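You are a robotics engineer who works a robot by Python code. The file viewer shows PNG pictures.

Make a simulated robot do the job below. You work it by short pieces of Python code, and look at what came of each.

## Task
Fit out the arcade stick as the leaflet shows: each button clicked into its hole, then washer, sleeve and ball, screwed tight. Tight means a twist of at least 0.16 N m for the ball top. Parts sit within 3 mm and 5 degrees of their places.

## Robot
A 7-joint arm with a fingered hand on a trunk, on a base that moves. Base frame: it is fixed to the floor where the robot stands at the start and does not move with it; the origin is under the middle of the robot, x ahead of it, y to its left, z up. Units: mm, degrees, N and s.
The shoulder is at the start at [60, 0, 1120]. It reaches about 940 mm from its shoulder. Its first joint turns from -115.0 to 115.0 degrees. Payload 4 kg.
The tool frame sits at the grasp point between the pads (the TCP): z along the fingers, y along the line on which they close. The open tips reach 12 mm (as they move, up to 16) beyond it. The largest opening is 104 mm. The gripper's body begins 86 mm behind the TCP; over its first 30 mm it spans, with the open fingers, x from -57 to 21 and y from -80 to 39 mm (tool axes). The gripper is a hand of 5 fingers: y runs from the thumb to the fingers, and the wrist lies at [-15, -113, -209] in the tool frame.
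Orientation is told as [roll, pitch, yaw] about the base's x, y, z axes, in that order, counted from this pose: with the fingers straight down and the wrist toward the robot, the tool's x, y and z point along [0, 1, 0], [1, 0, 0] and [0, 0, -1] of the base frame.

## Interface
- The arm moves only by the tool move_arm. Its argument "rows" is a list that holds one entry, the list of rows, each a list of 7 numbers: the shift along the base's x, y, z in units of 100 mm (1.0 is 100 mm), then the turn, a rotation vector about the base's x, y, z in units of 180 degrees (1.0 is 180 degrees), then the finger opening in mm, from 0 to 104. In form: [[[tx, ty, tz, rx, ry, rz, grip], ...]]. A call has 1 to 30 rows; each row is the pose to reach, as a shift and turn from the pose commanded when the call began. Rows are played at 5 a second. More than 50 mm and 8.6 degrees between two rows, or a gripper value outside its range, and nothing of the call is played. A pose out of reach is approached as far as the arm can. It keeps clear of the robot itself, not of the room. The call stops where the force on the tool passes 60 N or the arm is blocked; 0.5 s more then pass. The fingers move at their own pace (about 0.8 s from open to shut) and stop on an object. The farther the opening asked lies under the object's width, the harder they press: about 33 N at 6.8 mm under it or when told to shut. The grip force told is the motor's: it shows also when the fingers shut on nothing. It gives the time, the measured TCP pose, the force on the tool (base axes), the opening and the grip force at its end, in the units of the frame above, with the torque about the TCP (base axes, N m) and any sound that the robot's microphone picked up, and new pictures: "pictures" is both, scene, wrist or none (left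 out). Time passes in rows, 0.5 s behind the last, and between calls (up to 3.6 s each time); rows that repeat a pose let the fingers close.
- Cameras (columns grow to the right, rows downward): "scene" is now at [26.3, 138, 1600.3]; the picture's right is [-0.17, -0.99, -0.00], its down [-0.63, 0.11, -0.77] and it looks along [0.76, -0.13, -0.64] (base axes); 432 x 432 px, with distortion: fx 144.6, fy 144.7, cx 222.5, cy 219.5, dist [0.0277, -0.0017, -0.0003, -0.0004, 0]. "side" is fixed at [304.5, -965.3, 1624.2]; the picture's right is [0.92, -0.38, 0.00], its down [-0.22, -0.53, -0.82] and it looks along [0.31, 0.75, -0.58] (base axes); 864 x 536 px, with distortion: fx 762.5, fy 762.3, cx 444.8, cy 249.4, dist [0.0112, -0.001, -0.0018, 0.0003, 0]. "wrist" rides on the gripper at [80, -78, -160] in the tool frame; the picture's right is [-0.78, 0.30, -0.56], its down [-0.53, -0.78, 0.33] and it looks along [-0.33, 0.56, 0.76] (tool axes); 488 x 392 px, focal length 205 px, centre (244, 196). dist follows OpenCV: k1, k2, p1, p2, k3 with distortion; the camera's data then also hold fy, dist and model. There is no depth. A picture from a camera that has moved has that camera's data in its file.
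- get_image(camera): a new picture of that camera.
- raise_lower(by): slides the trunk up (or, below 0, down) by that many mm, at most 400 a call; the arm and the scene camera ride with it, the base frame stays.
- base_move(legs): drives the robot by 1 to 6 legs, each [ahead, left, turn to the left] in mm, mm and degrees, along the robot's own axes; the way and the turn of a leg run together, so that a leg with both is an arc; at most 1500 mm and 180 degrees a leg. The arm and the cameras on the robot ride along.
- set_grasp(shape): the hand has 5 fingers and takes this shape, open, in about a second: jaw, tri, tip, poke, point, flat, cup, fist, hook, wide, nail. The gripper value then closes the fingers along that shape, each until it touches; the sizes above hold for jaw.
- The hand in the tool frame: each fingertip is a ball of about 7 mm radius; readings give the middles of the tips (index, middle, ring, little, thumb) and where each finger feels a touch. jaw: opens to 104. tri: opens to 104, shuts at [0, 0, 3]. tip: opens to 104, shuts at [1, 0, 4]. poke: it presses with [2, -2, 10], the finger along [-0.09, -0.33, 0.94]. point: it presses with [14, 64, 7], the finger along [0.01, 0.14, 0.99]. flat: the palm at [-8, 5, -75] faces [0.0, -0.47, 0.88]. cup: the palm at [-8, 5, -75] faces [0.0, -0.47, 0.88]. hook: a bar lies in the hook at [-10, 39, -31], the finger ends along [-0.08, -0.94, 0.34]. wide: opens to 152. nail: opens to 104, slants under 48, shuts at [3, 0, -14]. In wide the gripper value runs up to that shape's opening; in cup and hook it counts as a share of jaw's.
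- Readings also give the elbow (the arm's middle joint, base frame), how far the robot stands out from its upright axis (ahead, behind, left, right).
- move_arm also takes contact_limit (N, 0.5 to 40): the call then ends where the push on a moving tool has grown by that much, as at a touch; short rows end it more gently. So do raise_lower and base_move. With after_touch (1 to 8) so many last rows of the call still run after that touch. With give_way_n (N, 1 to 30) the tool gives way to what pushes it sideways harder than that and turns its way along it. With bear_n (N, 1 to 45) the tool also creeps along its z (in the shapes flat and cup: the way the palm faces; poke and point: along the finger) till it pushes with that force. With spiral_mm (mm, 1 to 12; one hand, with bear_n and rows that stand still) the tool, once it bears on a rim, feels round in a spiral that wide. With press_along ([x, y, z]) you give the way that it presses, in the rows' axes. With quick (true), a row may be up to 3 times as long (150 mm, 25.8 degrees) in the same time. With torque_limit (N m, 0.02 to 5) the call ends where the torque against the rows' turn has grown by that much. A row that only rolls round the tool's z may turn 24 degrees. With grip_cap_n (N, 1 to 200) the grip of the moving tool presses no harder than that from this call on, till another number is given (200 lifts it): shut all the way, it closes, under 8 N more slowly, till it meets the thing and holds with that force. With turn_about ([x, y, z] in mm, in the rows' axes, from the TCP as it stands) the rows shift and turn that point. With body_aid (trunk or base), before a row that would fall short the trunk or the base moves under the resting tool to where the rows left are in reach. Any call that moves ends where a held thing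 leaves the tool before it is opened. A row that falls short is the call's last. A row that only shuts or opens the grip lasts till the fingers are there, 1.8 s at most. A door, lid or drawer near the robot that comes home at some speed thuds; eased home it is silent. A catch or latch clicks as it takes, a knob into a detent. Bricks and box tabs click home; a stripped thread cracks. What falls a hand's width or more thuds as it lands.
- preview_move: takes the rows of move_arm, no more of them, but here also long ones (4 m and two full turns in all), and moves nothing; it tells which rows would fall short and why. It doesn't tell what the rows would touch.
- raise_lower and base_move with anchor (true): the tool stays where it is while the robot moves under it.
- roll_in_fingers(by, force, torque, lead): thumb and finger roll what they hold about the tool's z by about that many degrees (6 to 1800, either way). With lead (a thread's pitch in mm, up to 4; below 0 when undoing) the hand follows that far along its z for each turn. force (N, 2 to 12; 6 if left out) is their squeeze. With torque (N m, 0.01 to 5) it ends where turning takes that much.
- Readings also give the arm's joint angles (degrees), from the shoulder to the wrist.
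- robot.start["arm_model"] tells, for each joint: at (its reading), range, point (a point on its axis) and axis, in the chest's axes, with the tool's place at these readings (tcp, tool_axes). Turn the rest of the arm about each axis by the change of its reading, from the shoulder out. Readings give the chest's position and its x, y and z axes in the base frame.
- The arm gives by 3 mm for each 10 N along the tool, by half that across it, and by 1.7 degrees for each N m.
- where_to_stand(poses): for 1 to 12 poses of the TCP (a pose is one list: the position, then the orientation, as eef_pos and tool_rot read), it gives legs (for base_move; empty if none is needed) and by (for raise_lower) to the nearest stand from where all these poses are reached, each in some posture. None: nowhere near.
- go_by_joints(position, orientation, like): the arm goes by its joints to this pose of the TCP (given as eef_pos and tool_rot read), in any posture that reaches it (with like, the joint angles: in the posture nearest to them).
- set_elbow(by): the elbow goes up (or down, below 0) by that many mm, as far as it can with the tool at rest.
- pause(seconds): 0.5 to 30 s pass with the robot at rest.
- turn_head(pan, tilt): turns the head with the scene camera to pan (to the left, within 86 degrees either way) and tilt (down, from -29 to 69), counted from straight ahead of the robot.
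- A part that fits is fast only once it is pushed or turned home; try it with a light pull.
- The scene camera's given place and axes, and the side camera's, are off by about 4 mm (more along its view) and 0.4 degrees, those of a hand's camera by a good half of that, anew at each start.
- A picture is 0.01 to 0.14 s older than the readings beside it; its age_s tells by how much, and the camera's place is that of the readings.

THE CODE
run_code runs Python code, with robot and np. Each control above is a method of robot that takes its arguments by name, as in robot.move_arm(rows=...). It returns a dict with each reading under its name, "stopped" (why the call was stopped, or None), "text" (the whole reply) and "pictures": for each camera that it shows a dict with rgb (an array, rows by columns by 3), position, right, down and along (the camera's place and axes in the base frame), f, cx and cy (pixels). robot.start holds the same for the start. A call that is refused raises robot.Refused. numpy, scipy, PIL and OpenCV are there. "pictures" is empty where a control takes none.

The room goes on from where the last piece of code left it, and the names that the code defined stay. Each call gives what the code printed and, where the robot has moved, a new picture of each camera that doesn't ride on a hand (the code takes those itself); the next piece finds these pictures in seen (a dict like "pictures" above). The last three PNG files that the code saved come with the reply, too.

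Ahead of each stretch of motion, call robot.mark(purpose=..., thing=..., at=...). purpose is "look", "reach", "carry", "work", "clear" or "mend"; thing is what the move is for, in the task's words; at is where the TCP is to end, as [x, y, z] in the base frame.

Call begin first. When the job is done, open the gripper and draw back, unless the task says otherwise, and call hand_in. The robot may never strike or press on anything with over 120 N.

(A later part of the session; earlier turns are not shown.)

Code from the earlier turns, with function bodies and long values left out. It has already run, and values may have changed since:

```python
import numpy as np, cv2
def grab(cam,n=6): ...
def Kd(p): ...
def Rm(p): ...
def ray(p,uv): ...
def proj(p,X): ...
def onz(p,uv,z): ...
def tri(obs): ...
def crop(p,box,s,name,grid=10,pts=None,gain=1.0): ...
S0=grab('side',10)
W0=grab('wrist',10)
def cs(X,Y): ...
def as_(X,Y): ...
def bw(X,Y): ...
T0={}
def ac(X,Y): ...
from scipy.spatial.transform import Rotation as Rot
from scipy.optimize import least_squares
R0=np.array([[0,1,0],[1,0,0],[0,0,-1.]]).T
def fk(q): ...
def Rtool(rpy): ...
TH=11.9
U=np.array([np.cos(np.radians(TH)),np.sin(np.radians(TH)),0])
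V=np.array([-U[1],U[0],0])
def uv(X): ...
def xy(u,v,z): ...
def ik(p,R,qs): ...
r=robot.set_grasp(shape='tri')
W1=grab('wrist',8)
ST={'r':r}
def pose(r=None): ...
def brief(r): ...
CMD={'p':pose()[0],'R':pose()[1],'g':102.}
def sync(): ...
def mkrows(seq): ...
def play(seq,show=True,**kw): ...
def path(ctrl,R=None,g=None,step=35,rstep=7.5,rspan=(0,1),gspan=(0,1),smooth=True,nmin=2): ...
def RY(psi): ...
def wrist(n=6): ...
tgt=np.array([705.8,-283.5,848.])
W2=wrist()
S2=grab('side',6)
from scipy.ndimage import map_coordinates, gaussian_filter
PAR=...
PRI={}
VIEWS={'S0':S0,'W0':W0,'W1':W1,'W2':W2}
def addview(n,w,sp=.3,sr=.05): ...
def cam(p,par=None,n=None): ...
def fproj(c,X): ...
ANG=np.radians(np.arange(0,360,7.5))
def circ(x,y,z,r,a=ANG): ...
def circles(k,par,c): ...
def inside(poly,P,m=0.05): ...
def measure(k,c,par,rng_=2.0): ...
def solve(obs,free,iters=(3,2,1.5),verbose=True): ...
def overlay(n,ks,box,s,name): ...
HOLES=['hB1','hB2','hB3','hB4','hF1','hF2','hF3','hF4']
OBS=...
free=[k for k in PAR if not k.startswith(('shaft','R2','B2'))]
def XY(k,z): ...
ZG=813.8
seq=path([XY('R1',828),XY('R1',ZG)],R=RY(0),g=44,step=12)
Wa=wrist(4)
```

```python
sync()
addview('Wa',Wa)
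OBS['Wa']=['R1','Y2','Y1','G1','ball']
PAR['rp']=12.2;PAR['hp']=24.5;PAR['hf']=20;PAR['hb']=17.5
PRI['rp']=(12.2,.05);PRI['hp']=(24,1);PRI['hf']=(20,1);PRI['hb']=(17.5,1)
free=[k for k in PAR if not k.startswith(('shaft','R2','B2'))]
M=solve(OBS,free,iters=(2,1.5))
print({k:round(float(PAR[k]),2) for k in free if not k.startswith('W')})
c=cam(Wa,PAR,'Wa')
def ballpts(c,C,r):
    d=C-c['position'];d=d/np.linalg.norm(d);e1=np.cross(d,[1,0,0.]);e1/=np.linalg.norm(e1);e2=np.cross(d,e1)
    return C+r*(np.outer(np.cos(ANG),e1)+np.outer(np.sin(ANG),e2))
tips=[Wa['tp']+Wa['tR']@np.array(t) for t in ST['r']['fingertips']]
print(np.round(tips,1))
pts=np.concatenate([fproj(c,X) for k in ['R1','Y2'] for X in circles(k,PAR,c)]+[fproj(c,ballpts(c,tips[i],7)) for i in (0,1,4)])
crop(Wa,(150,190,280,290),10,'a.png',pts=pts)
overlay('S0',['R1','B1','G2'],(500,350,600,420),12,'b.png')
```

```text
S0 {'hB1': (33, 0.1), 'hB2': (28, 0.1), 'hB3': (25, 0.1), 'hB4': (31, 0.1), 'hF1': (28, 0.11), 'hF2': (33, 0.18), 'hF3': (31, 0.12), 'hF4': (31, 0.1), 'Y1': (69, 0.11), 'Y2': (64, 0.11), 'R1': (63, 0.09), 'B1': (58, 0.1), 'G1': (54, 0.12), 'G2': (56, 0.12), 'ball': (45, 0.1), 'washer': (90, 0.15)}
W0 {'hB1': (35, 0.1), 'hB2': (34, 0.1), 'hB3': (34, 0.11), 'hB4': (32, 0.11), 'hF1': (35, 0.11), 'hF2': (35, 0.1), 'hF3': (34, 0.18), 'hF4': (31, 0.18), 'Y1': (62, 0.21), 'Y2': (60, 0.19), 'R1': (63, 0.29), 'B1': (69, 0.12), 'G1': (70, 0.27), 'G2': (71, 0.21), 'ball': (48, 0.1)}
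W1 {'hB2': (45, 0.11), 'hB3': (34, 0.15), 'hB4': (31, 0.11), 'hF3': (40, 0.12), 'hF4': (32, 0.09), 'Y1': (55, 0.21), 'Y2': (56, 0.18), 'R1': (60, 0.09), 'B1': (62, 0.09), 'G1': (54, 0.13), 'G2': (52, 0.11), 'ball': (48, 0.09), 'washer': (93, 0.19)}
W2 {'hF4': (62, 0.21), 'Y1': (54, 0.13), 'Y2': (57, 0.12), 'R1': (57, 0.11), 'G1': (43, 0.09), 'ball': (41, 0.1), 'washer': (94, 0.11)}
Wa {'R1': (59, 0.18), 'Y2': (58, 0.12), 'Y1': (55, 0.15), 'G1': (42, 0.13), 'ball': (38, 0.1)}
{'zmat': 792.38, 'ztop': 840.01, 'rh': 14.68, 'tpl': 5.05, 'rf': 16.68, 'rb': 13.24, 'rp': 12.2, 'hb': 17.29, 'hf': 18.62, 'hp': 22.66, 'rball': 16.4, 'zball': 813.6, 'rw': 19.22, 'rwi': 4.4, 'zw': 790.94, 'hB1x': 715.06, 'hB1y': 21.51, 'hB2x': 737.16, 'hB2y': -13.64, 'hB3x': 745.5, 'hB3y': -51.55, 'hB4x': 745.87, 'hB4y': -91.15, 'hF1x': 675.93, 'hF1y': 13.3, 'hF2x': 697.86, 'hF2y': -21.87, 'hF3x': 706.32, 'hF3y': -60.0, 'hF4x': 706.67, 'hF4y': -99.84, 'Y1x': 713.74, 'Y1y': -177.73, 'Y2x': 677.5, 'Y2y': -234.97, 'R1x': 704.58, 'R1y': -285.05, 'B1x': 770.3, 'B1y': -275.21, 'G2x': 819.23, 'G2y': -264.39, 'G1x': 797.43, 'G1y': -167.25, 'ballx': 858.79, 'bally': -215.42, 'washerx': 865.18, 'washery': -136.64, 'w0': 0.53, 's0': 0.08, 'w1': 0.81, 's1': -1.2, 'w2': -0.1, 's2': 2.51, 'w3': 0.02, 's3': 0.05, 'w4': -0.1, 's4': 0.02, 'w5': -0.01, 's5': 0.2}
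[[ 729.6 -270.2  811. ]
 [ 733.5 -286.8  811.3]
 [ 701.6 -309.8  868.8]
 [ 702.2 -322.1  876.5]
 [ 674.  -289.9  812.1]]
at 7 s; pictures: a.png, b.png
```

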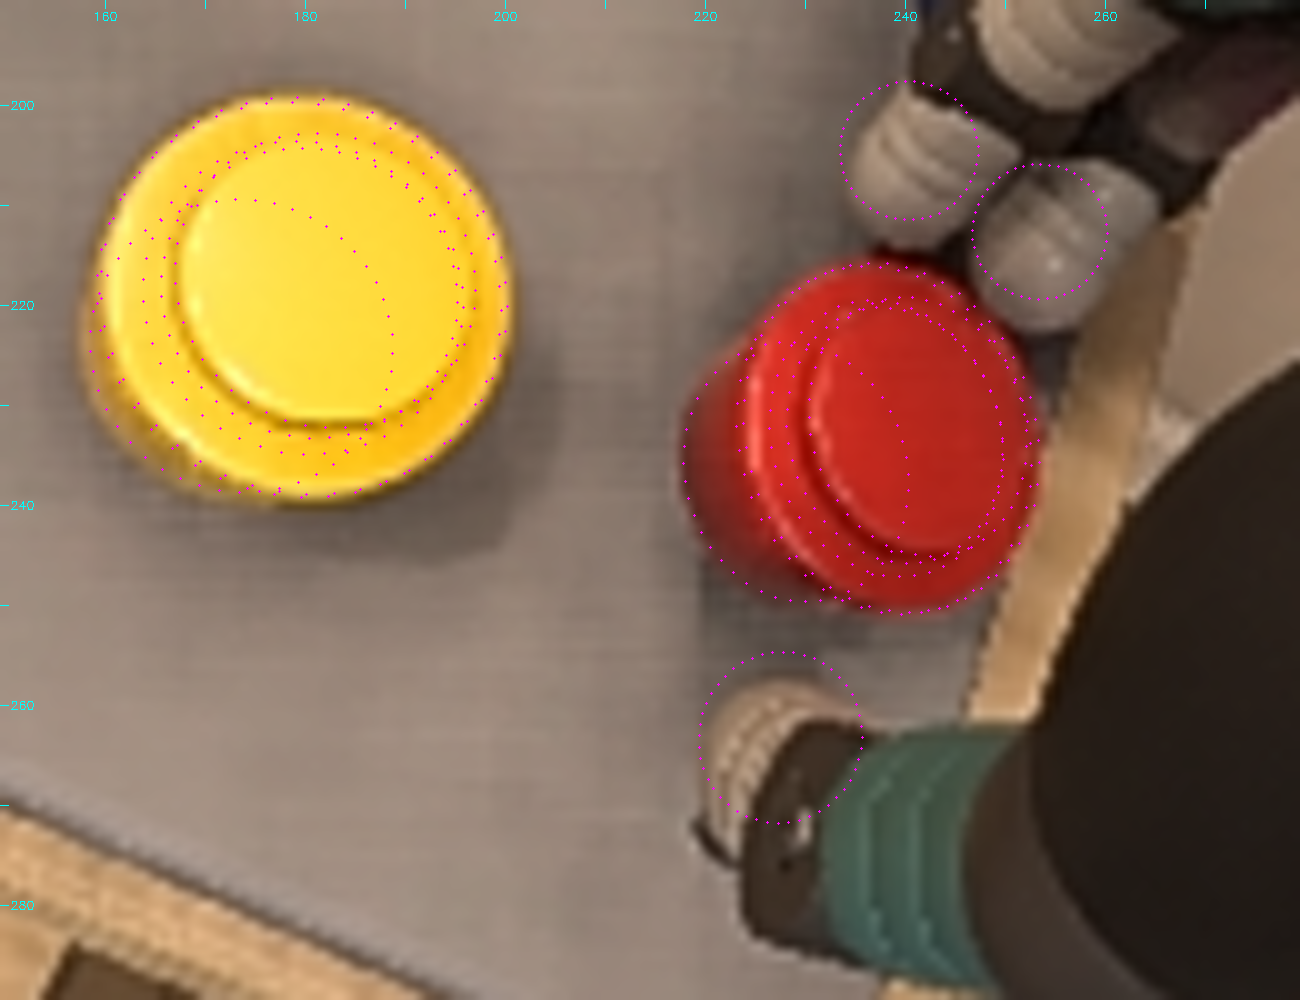

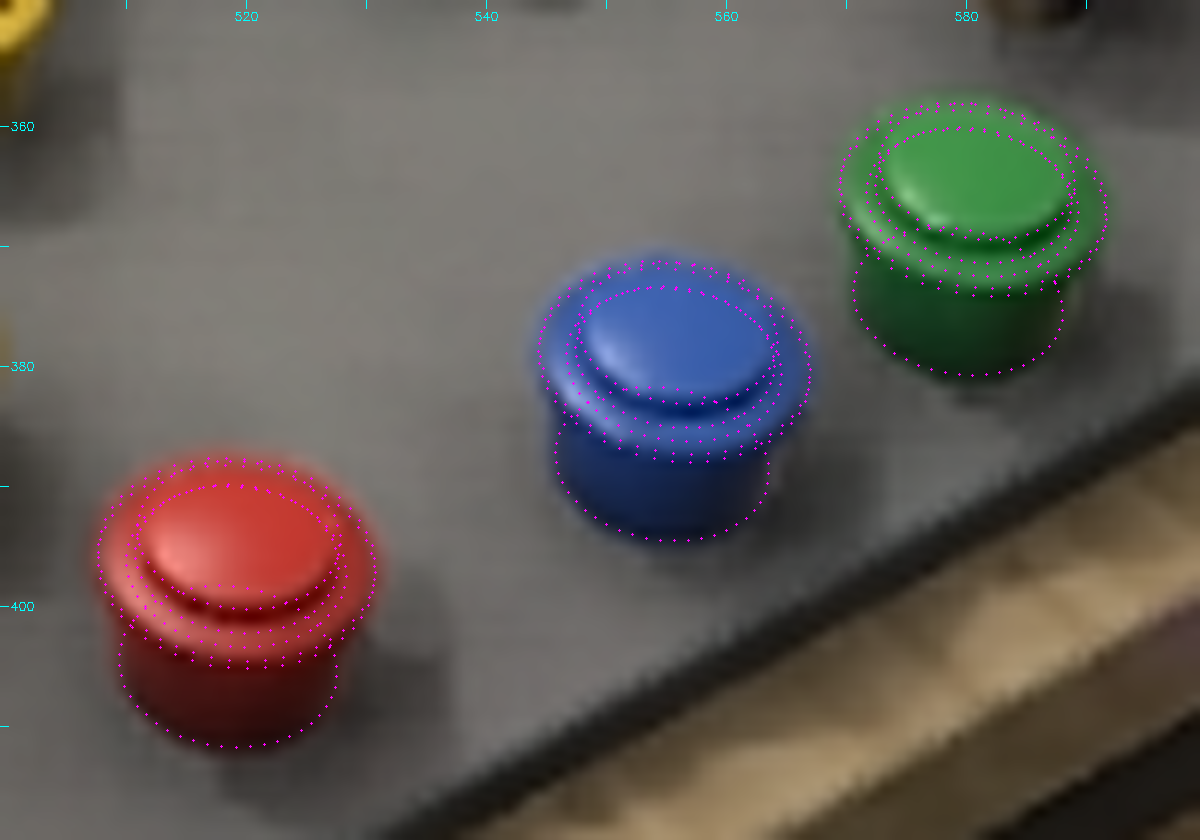

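```python
p=np.array([706.0,-283.6,813.8])
robot.mark(purpose='reach',thing='red button',at=list(p))
r=play([(p,RY(0),41),(p,RY(0),38),(p,RY(0),0)],grip_cap_n=10)
Wb=wrist(4)
crop(Wb,(180,170,320,300),8,'a.png')
crop(grab('side',4),(470,330,600,430),8,'b.png')
```

```text
{'clock': 9.0, 'stopped': None, 'eef_pos': [704.9, -284.5, 813.5], 'tool_rot': [0.1, 0.0, 11.9], 'contact_force': [-0.2, -0.7, 0.4], 'moment': [-0.02, 0.02, -0.01], 'opening': 28.9, 'grip_force': 7.3}
   mean force: [-0.26, 0.08, 0.04]
   fingertips: [[8.5, 20.5, 4.1], [-9.3, 19.9, 4.6], [-24.4, -6.9, -57.9], [-36.4, -8.5, -63.9], [-0.8, -21.0, 2.5]]
   touch: [[6.8, 17.3, 3.2], [-6.2, 14.6, 1.6], -, -, [1.7, -15.9, 2.9]]
   joints allow a turn about the tool's z of: [360.0, 0.0]
at 9 s; pictures: scene, side, a.png, b.png
```

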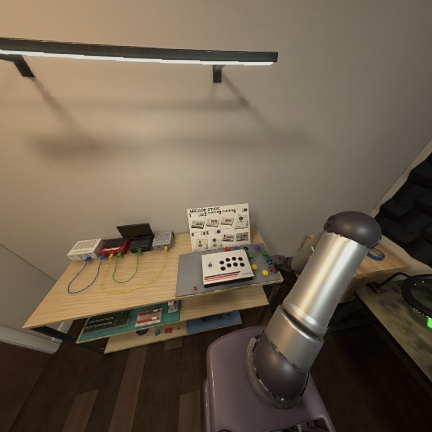

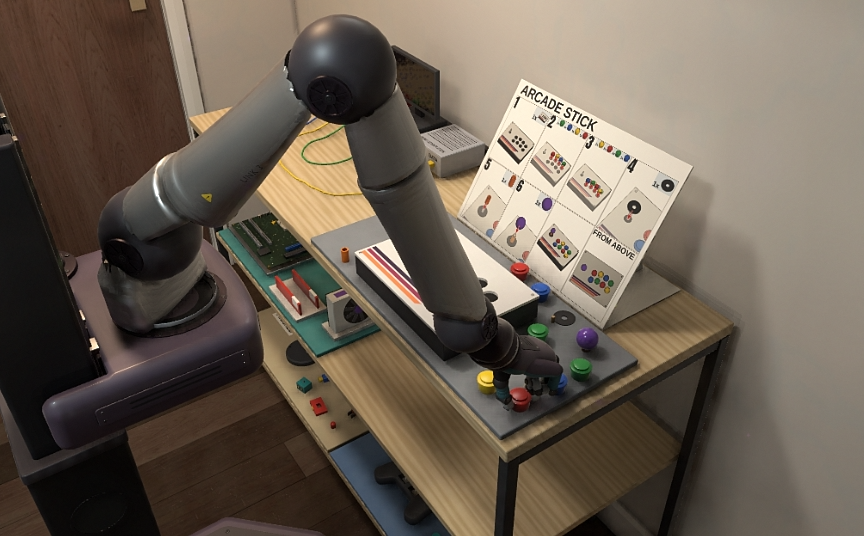

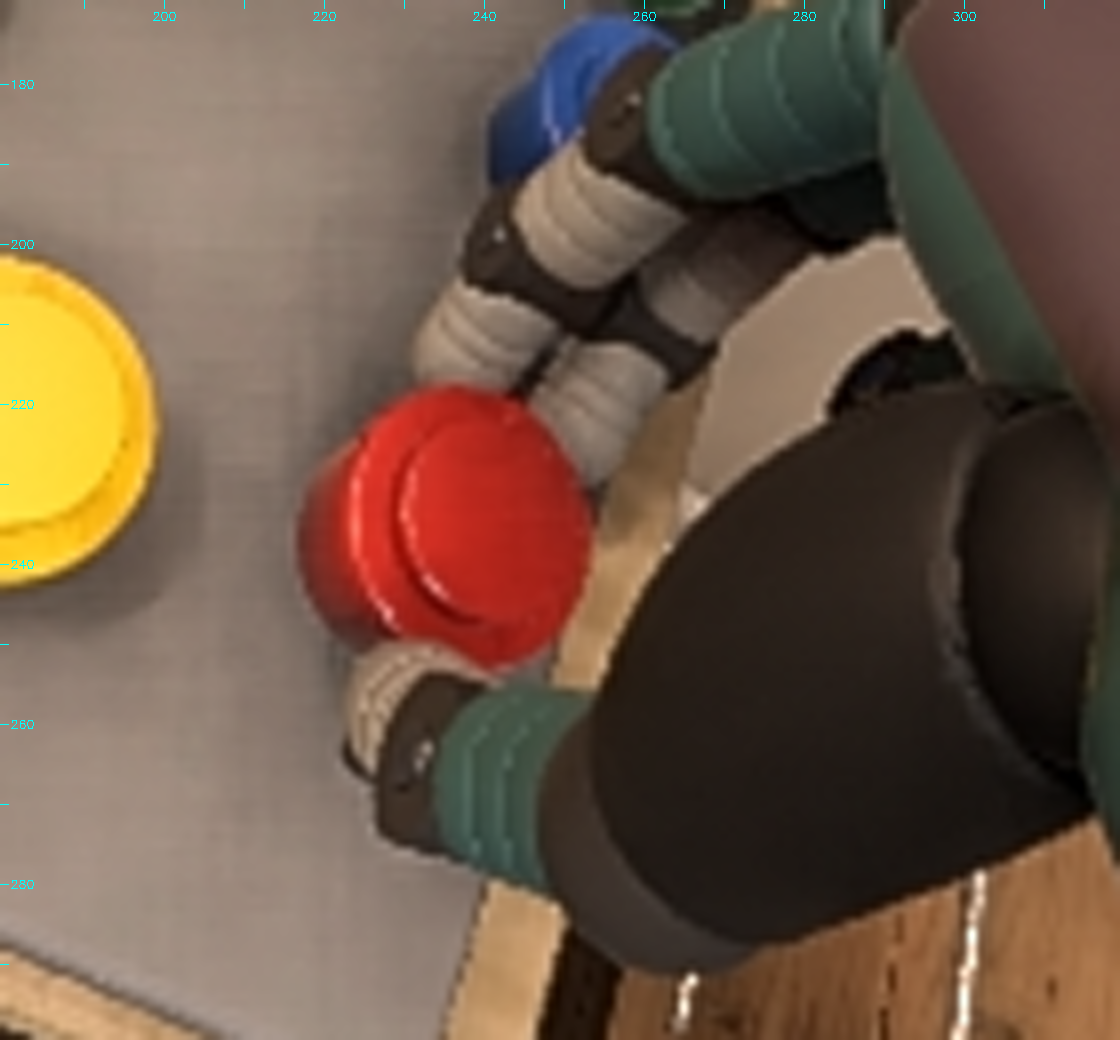

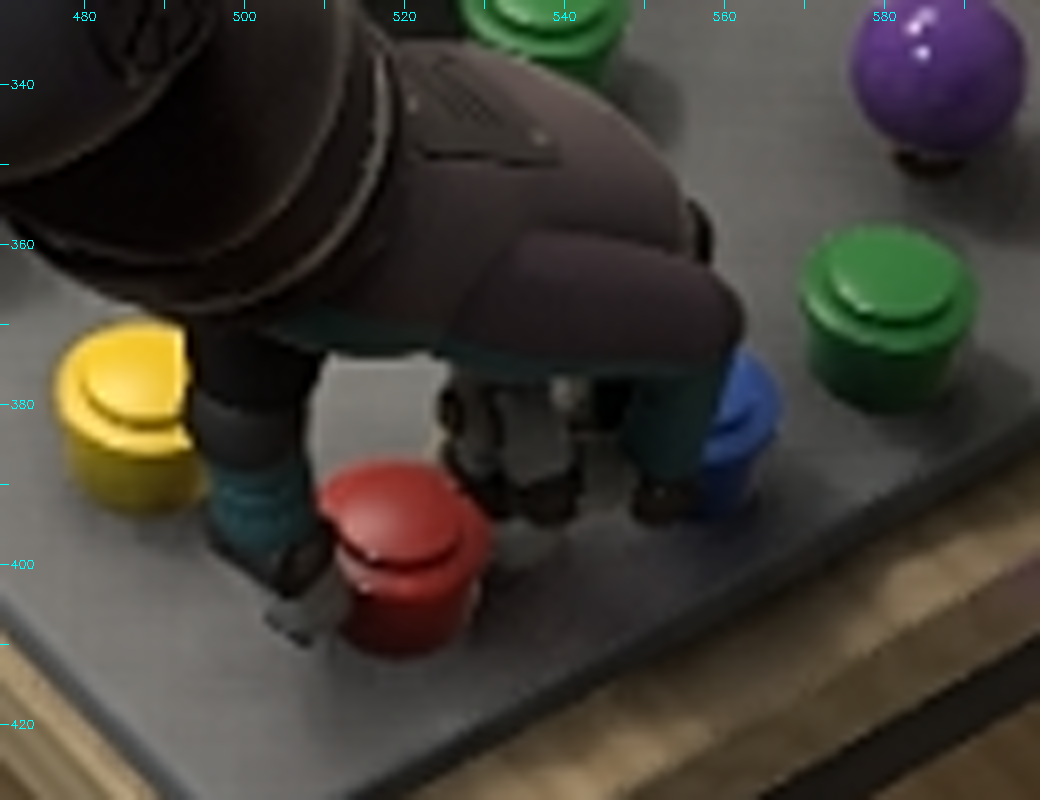

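```python
sync()
p0=CMD['p'].copy()
hov=XY('hB1',872.)+0.7*U+0.5*V
robot.mark(purpose='carry',thing='red button',at=list(XY('hB1',851.)))
seq=path([np.r_[p0[:2],893],np.r_[hov[:2],893],hov],R=RY(0),g=0,step=42)
print(len(seq))
r=play(seq)
Wc=wrist(6);Sc=grab('side',4)
crop(Wc,(140,140,330,310),6,'a.png')
crop(Sc,(390,200,520,320),8,'b.png')
```

```text
12
{'clock': 12.0, 'stopped': None, 'eef_pos': [712.0, 25.3, 872.0], 'tool_rot': [-0.5, 0.3, 11.8], 'contact_force': [0.4, -0.3, -0.1], 'moment': [0.01, -0.02, 0.0], 'opening': 26.3, 'grip_force': 8.6}
   fingertips: [[8.7, 20.2, 4.2], [-8.9, 19.3, 4.3], [-25.3, -4.4, -64.6], [-37.2, -5.1, -71.2], [1.3, -20.3, 3.3]]
   touch: [[7.3, 16.6, 0.9], [-6.2, 15.3, 0.9], -, -, [1.2, -15.7, 2.3]]
   joints allow a turn about the tool's z of: [330.0, -220.0]
at 12 s; pictures: scene, side, a.png, b.png
```

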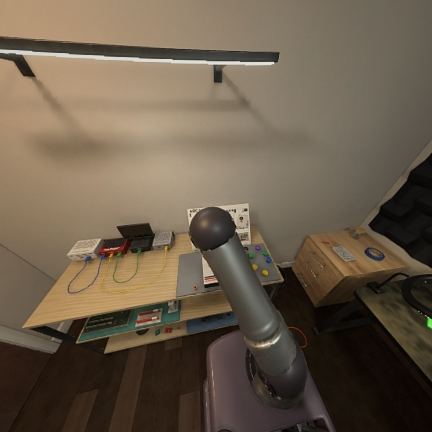

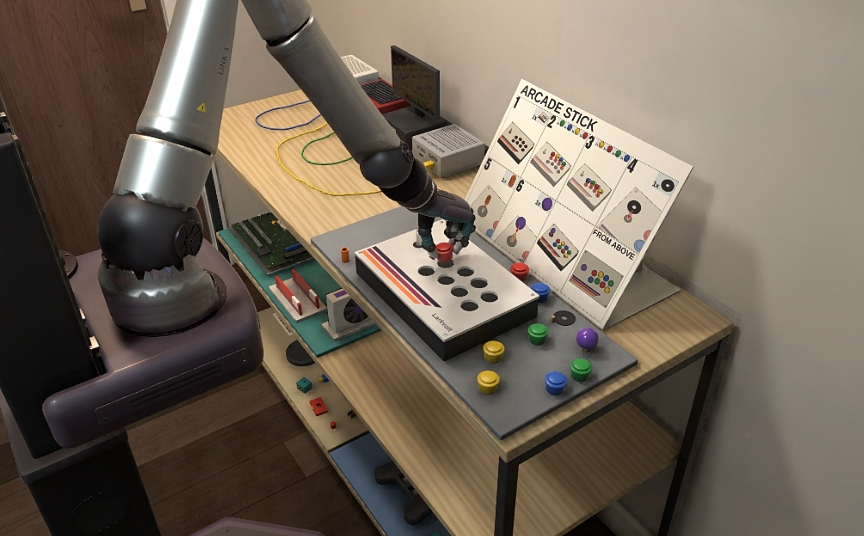

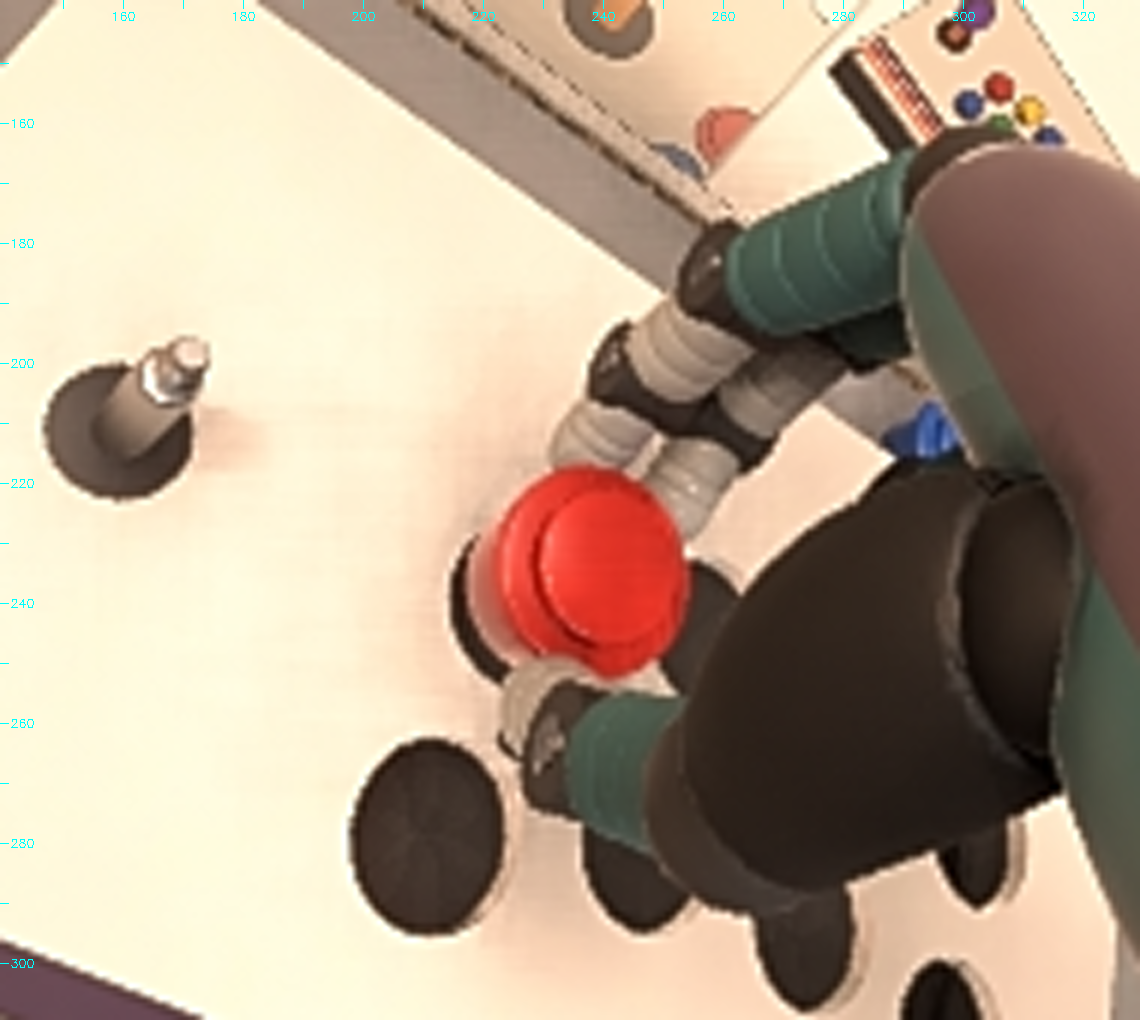

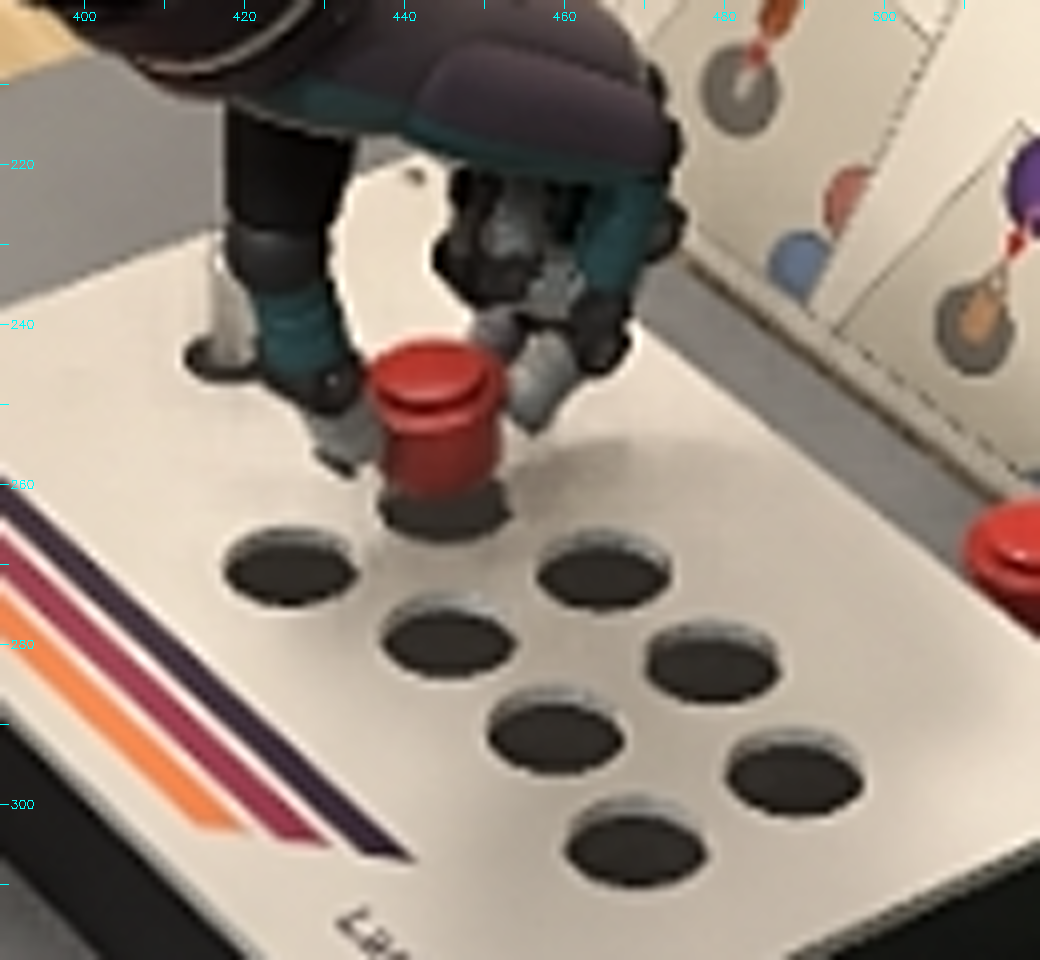

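```python
mounts=[]
for w in (W0,W1,W2,Wa,Wb,Wc):
    mounts.append((w['tR'].T@(w['position']-w['tp']),Rm(w)@w['tR'])); print(mounts[-1][0].round(2),mounts[-1][1].round(4).ravel())
MP=np.array([80,-78,-160.]);
print(ST['r']['joint angles'],ST['r']['chest position'],ST['r']['elbow'])
```

```text
[  81.38  -76.7  -159.56] [-0.7753  0.2962 -0.5578 -0.5348 -0.7778  0.3302 -0.336   0.5543  0.7615]
[  81.61  -76.22 -158.67] [-0.7778  0.294  -0.5555 -0.5325 -0.7778  0.3338 -0.334   0.5555  0.7615]
[  81.65  -78.2  -159.36] [-0.7757  0.2958 -0.5575 -0.5361 -0.775   0.3347 -0.333   0.5585  0.7597]
[  80.12  -77.9  -158.36] [-0.7769  0.2935 -0.557  -0.5336 -0.7766  0.3349 -0.3343  0.5574  0.76  ]
[  80.66  -77.39 -159.46] [-0.7764  0.2952 -0.5569 -0.5341 -0.7771  0.3328 -0.3345  0.5558  0.761 ]
[  78.25  -76.34 -158.29] [-0.777   0.2962 -0.5554 -0.5354 -0.775   0.3358 -0.331   0.5583  0.7608]
[-32.8, 41.0, -29.2, 118.5, 144.6, 15.1, -126.3] [212.1, -146.8, 1119.7] [431.6, 28.5, 1384.5]
at 12 s; pictures: none, as the robot has not moved
```

```python
_circles=circles
def circles(k,par,c):
    if k=='hS': return [circ(par['hSx'],par['hSy'],par['ztop'],par['rs'])]*2
    if k+'tx' in par:
        C=np.array([par[k+'x'],par[k+'y'],par[k+'z']+par['hb']])
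        Rr=Rot.from_rotvec(np.radians([par[k+'tx'],par[k+'ty'],0])).as_matrix()
        return [(X-C)@Rr.T+C for X in _circles(k,par,c)]
    return _circles(k,par,c)
PAR['hSx'],PAR['hSy'],PAR['rs']=692.,91.,10.5
for n in ('W1','W2','Wa'):
    for i in range(6): PRI[n+'_%d'%i]=(0,.8 if i<3 else .1)
addview('Wb',Wb,.8,.1);addview('Wc',Wc,.8,.1);VIEWS['Sc']=Sc
OBS['Wb']=['Y2','Y1','G1','ball'];OBS['Wc']=['hS','hF1','hF3','hF4','hF2']
OBS['S0']=OBS['S0']+['hS'];OBS['W0']=OBS['W0']+['hS']
free=[k for k in PAR if not k.startswith(('shaft','R2','B2'))]
M=solve(OBS,free,iters=(3,2,1.5))
print({k:round(float(PAR[k]),2) for k in free})
def camtool(w,n):
    c=cam(w,PAR,n); c0=cam(w,PAR)
    return w['position']-w['tR']@MP, w['position']-w['tR']@MP+(c['position']-c0['position'])
for n in ('W1','W2','Wa','Wb','Wc'): print(n,VIEWS[n]['tp'],*[a.round(1) for a in camtool(VIEWS[n],n)])
overlay('Wc',OBS['Wc']+['hB1'],(140,180,330,320),6,'a.png')
```

```text
S0 {'hB1': (33, 0.09), 'hB2': (28, 0.09), 'hB3': (24, 0.1), 'hB4': (31, 0.1), 'hF1': (28, 0.13), 'hF2': (33, 0.17), 'hF3': (31, 0.11), 'hF4': (31, 0.09), 'Y1': (66, 0.11), 'Y2': (64, 0.1), 'R1': (64, 0.1), 'B1': (56, 0.1), 'G1': (56, 0.1), 'G2': (49, 0.11), 'ball': (45, 0.09), 'washer': (90, 0.19)}
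W0 {'hB1': (35, 0.11), 'hB2': (34, 0.12), 'hB3': (34, 0.11), 'hB4': (32, 0.15), 'hF1': (35, 0.12), 'hF2': (35, 0.18), 'hF3': (34, 0.15), 'hF4': (31, 0.11), 'Y1': (62, 0.2), 'Y2': (60, 0.2), 'R1': (64, 0.3), 'B1': (71, 0.2), 'G1': (71, 0.29), 'G2': (72, 0.2), 'ball': (48, 0.19)}
W1 {'hB2': (46, 0.11), 'hB3': (34, 0.13), 'hB4': (31, 0.12), 'hF3': (40, 0.13), 'hF4': (32, 0.1), 'Y1': (52, 0.2), 'Y2': (61, 0.18), 'R1': (61, 0.1), 'B1': (62, 0.1), 'G1': (54, 0.1), 'G2': (52, 0.11), 'ball': (48, 0.1), 'washer': (93, 0.2)}
W2 {'hF4': (62, 0.2), 'Y1': (54, 0.12), 'Y2': (57, 0.1), 'R1': (55, 0.1), 'G1': (38, 0.1), 'ball': (41, 0.11), 'washer': (94, 0.11)}
Wa {'R1': (59, 0.11), 'Y2': (57, 0.09), 'Y1': (55, 0.11), 'G1': (43, 0.11), 'ball': (38, 0.1)}
Wb {'Y2': (57, 0.11), 'Y1': (56, 0.17), 'G1': (43, 0.11), 'ball': (39, 0.09)}
Wc {'hF1': (35, 0.1), 'hF3': (33, 0.09), 'hF4': (54, 0.1), 'hF2': (16, 0.1)}
{'zmat': 793.26, 'ztop': 841.17, 'rh': 14.68, 'tpl': 5.07, 'rf': 16.67, 'rb': 13.3, 'rp': 12.2, 'hb': 17.24, 'hf': 18.53, 'hp': 22.43, 'rball': 16.4, 'zball': 814.41, 'rw': 19.19, 'rwi': 4.39, 'zw': 791.8, 'hB1x': 714.96, 'hB1y': 21.19, 'hB2x': 736.94, 'hB2y': -13.89, 'hB3x': 745.24, 'hB3y': -51.79, 'hB4x': 745.58, 'hB4y': -91.37, 'hF1x': 676.0, 'hF1y': 12.95, 'hF2x': 697.74, 'hF2y': -22.11, 'hF3x': 706.08, 'hF3y': -60.25, 'hF4x': 706.45, 'hF4y': -100.04, 'Y1x': 713.6, 'Y1y': -177.6, 'Y2x': 677.39, 'Y2y': -234.76, 'R1x': 704.38, 'R1y': -284.77, 'B1x': 770.01, 'B1y': -274.99, 'G2x': 818.91, 'G2y': -264.22, 'G1x': 797.26, 'G1y': -167.13, 'ballx': 858.42, 'bally': -215.32, 'washerx': 864.89, 'washery': -136.57, 'w0': 0.69, 's0': 0.0, 'w1': 0.67, 's1': -1.05, 'w2': -0.17, 's2': 3.32, 'w3': -0.04, 's3': 0.02, 'w4': -0.03, 's4': 0.01, 'w5': -0.07, 's5': 0.17, 'W0_0': -0.46, 'W0_1': -0.21, 'W0_2':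 -0.25, 'W0_3': -0.04, 'W0_4': -0.01, 'W0_5': -0.04, 'W1_0': -0.18, 'W1_1': -0.65, 'W1_2': -0.06, 'W1_3': 0.0, 'W1_4': -0.03, 'W1_5': 0.05, 'W2_0': 0.32, 'W2_1': -0.01, 'W2_2': 0.23, 'W2_3': 0.06, 'W2_4': 0.0, 'W2_5': -0.01, 'Wa_0': -0.54, 'Wa_1': 0.07, 'Wa_2': 0.55, 'Wa_3': 0.02, 'Wa_4': 0.0, 'Wa_5': -0.02, 'hSx': -49703088219.6, 'hSy': -5637570684.14, 'rs': 70774203736.29, 'Wb_0': 0.45, 'Wb_1': 0.06, 'Wb_2': -0.3, 'Wb_3': -0.04, 'Wb_4': 0.0, 'Wb_5': 0.0, 'Wc_0': 0.03, 'Wc_1': 0.46, 'Wc_2': -0.3, 'Wc_3': -0.03, 'Wc_4': 0.03, 'Wc_5': 0.0}
W1 [ 691.6 -344.3 1031.1] [ 693.  -342.3 1029.8] [ 692.8 -343.  1029.7]
W2 [ 707.8 -282.9  846.6] [ 707.3 -281.3  846. ] [ 707.6 -281.3  846.2]
Wa [ 702.8 -284.2  814.8] [ 702.9 -284.1  813.2] [ 702.3 -284.   813.7]
Wb [ 704.9 -284.5  813.5] [ 705.4 -283.7  813. ] [ 705.8 -283.7  812.7]
Wc [712.   25.3 872. ] [714.   23.9 870.3] [714.   24.4 870. ]
at 12 s; pictures: a.png
```

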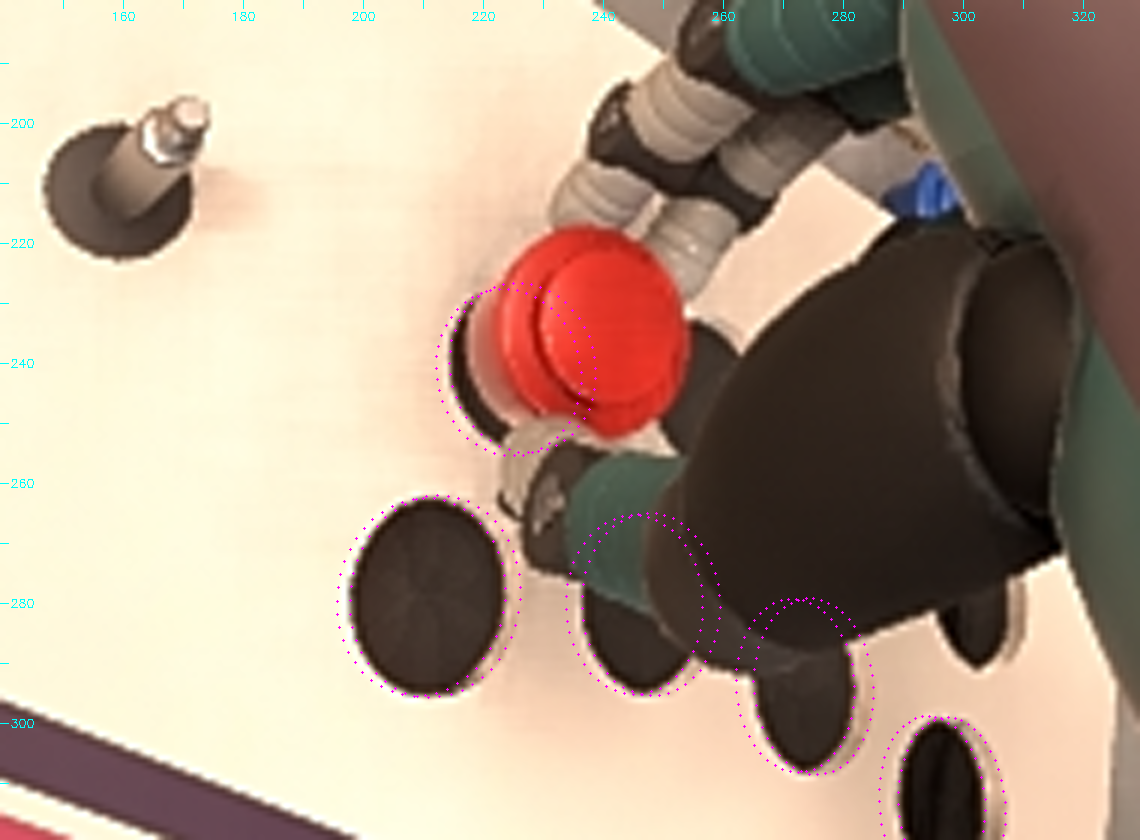

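```python
for n in OBS:
    if 'hS' in OBS[n]: OBS[n].remove('hS')
for k in('hSx','hSy','rs'): PAR.pop(k)
MR=Rot.from_matrix(np.array([m[1] for m in mounts[:5]])).mean().as_matrix()
def tcp_of(w):
    R=Rm(w).T@MR
    return w['position']-R@MP,R
def sync(w=None):
    w=w or robot.get_image(camera='wrist')['pictures']['wrist']
    CMD['p'],CMD['R']=tcp_of(w)
def wrist(n=5):
    w=grab('wrist',n); w['tp'],w['tR']=tcp_of(w); w['r']=ST['r']; return w
def rpy(R): return Rot.from_matrix(R@R0.T).as_euler('xyz',degrees=True)
def fitheld(col,views,p,tilt=2.0):
    k=col+'H'
    PAR[k+'x'],PAR[k+'y'],PAR[k+'z'],PAR[k+'tx'],PAR[k+'ty']=p[0],p[1],p[2]-19.7,0,0
    PRI[k+'z']=(p[2]-19.7,1.0);PRI[k+'tx']=(0,tilt);PRI[k+'ty']=(0,tilt)
    solve({n:[k] for n in views},[k+s for s in('x','y','z','tx','ty')],iters=(3,2,1.5))
    B=circles(k,PAR,None)[0].mean(0);F=circles(k,PAR,None)[2].mean(0)
    print('bottom',B.round(2),'flange',F.round(2),'tilt',round(PAR[k+'tx'],1),round(PAR[k+'ty'],1))
    return B,F
sync();print(CMD['p'],rpy(CMD['R']))
B,F=fitheld('R',['Wc'],CMD['p'])
B,F=fitheld('R',['Wc','Sc'],CMD['p'])
print('hole',XY('hB1',PAR['ztop']))
overlay('Wc',['RH'],(200,200,280,280),12,'a.png');overlay('Sc',['RH','hB1'],(420,230,470,280),16,'b.png')
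```

```text
[714.29000684  24.59564715 870.20385356] [-0.35494302  0.21739799 11.95312321]
Wc {'RH': (52, 0.21)}
bottom [713.86  23.84 851.2 ] flange [713.91  24.15 868.44] tilt -1.0 0.2
Wc {'RH': (53, 0.19)}
Sc {'RH': (54, 0.2)}
bottom [713.67  24.1  851.77] flange [713.42  24.43 869.01] tilt -1.1 -0.8
hole [714.9607466   21.18566847 841.17146204]
at 12 s; pictures: a.png, b.png
```

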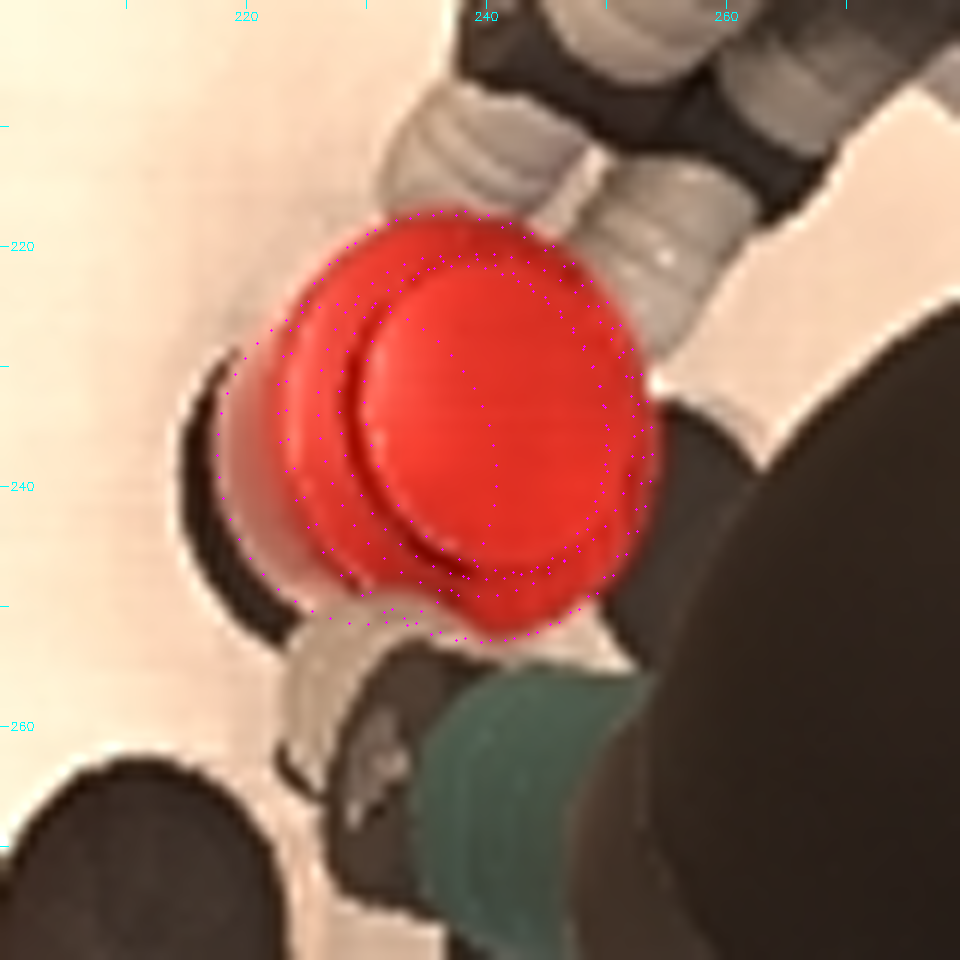

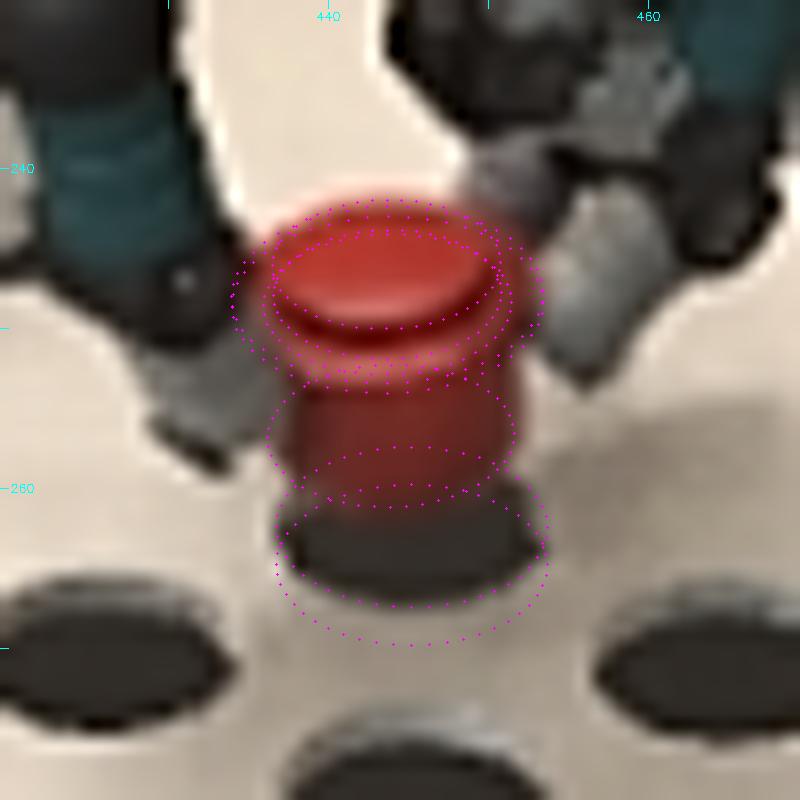

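```python
d=XY('hB1',0)[:2]-(0.7*B+0.3*F)[:2]; pt=CMD['p'][:2]+d; print(d,pt)
robot.mark(purpose='carry',thing='red button',at=[pt[0],pt[1],852])
seq=[(np.r_[pt,z],RY(0),0) for z in (867,864,861,858,855,852)]
r=play(seq,contact_limit=4)
sync();print(CMD['p'],rpy(CMD['R']))
Wd=wrist(4);Sd=grab('side',4)
crop(Wd,(190,190,290,290),10,'a.png')
crop(Sd,(410,220,490,300),12,'b.png')
```

```text
[ 1.36387526 -3.01120374] [715.65388209  21.5844434 ]
{'clock': 13.9, 'stopped': "stopped in row 6: the force on the tool changed by as much as was asked; the commanded pose now lies on the row's line, as far along as the tool got", 'eef_pos': [714.9, 21.3, 858.0], 'tool_rot': [0.0, -0.4, 11.3], 'contact_force': [-2.2, 0.5, 1.6], 'moment': [0.0, 0.09, -0.01], 'opening': 25.8, 'grip_force': 10.0}
   fingertips: [[8.9, 19.5, 4.6], [-8.2, 18.3, 3.5], [-25.3, -4.4, -64.6], [-37.2, -5.1, -71.2], [0.2, -20.5, 3.2]]
   touch: [[7.5, 15.7, 1.7], [-6.1, 13.8, 2.3], -, -, [1.6, -15.8, 2.4]]
   joints allow a turn about the tool's z of: [340.0, -220.0]
   stopped in row 6: the force on the tool changed by as much as was asked; the commanded pose now lies on the row's line, as far along as the tool got
[714.49710184  22.62285634 857.05035908] [-0.04335596 -0.21205476 11.41791468]
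at 14 s; pictures: scene, side, a.png, b.png
```

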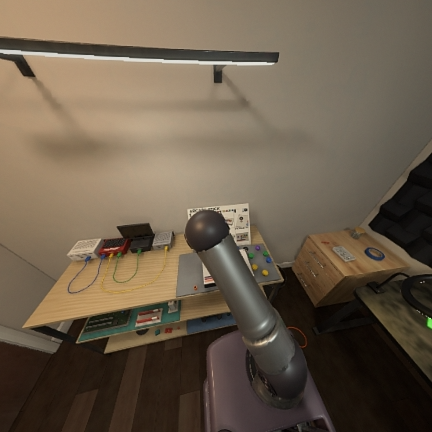

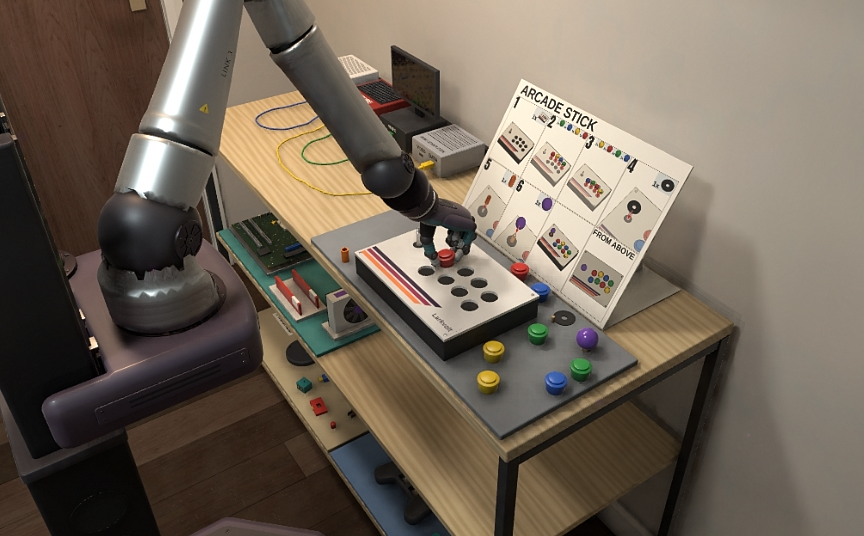

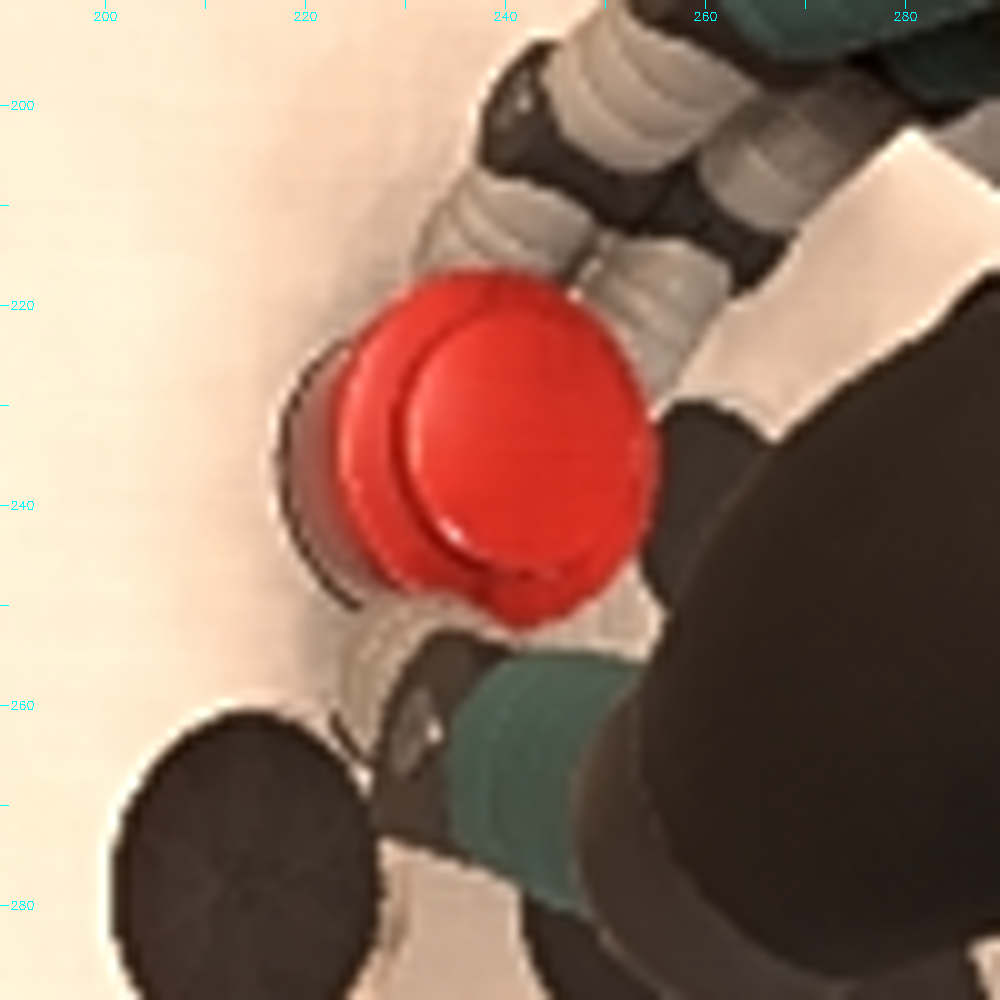

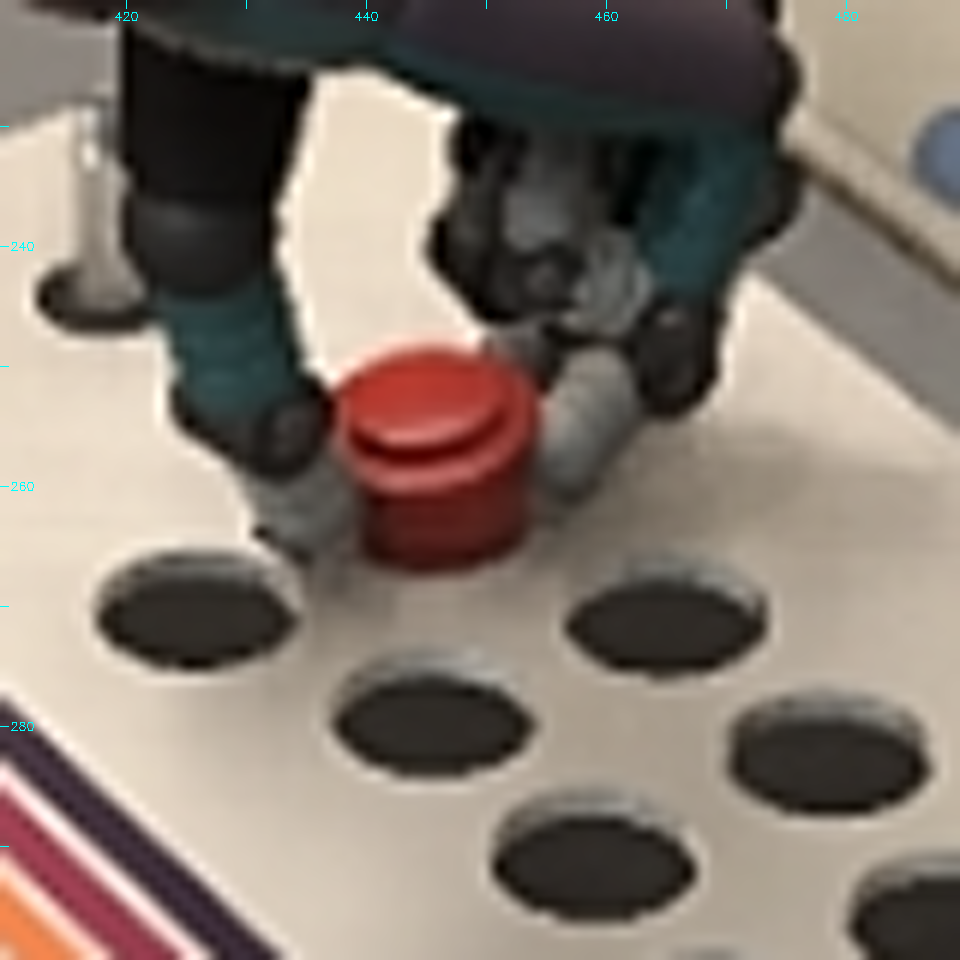

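```python
robot.mark(purpose='work',thing='red button',at=[714.5,22,852])
r=robot.move_arm(rows=[[[0,0,0,0,0,0,0]]*5],bear_n=5,give_way_n=1.0);ST['r']=r;brief(r)
sync();print(CMD['p'],rpy(CMD['R']))
We=wrist(4);Se=grab('side',4)
crop(We,(190,190,290,290),10,'a.png')
crop(Se,(410,220,490,300),12,'b.png')
```

```text
{'clock': 15.5, 'stopped': None, 'eef_pos': [715.5, 21.0, 854.4], 'tool_rot': [-0.1, -0.4, 11.4], 'contact_force': [1.4, -0.4, 0.9], 'moment': [0.01, -0.03, 0.02], 'opening': 23.3, 'grip_force': 10.1}
   mean force: [-1.06, 1.24, 1.99]
   fingertips: [[9.0, 19.7, 5.2], [-9.3, 16.7, 2.6], [-25.3, -4.4, -64.6], [-37.2, -5.1, -71.2], [-0.2, -19.5, 2.1]]
   touch: [[6.9, 15.5, 1.8], [-7.6, 13.3, 1.6], -, -, [1.8, -14.0, -0.3]]
   joints allow a turn about the tool's z of: [340.0, -220.0]
[715.49719383  22.13968061 853.85822636] [-0.06480718 -0.34142391 11.35905644]
at 16 s; pictures: scene, side, a.png, b.png
```

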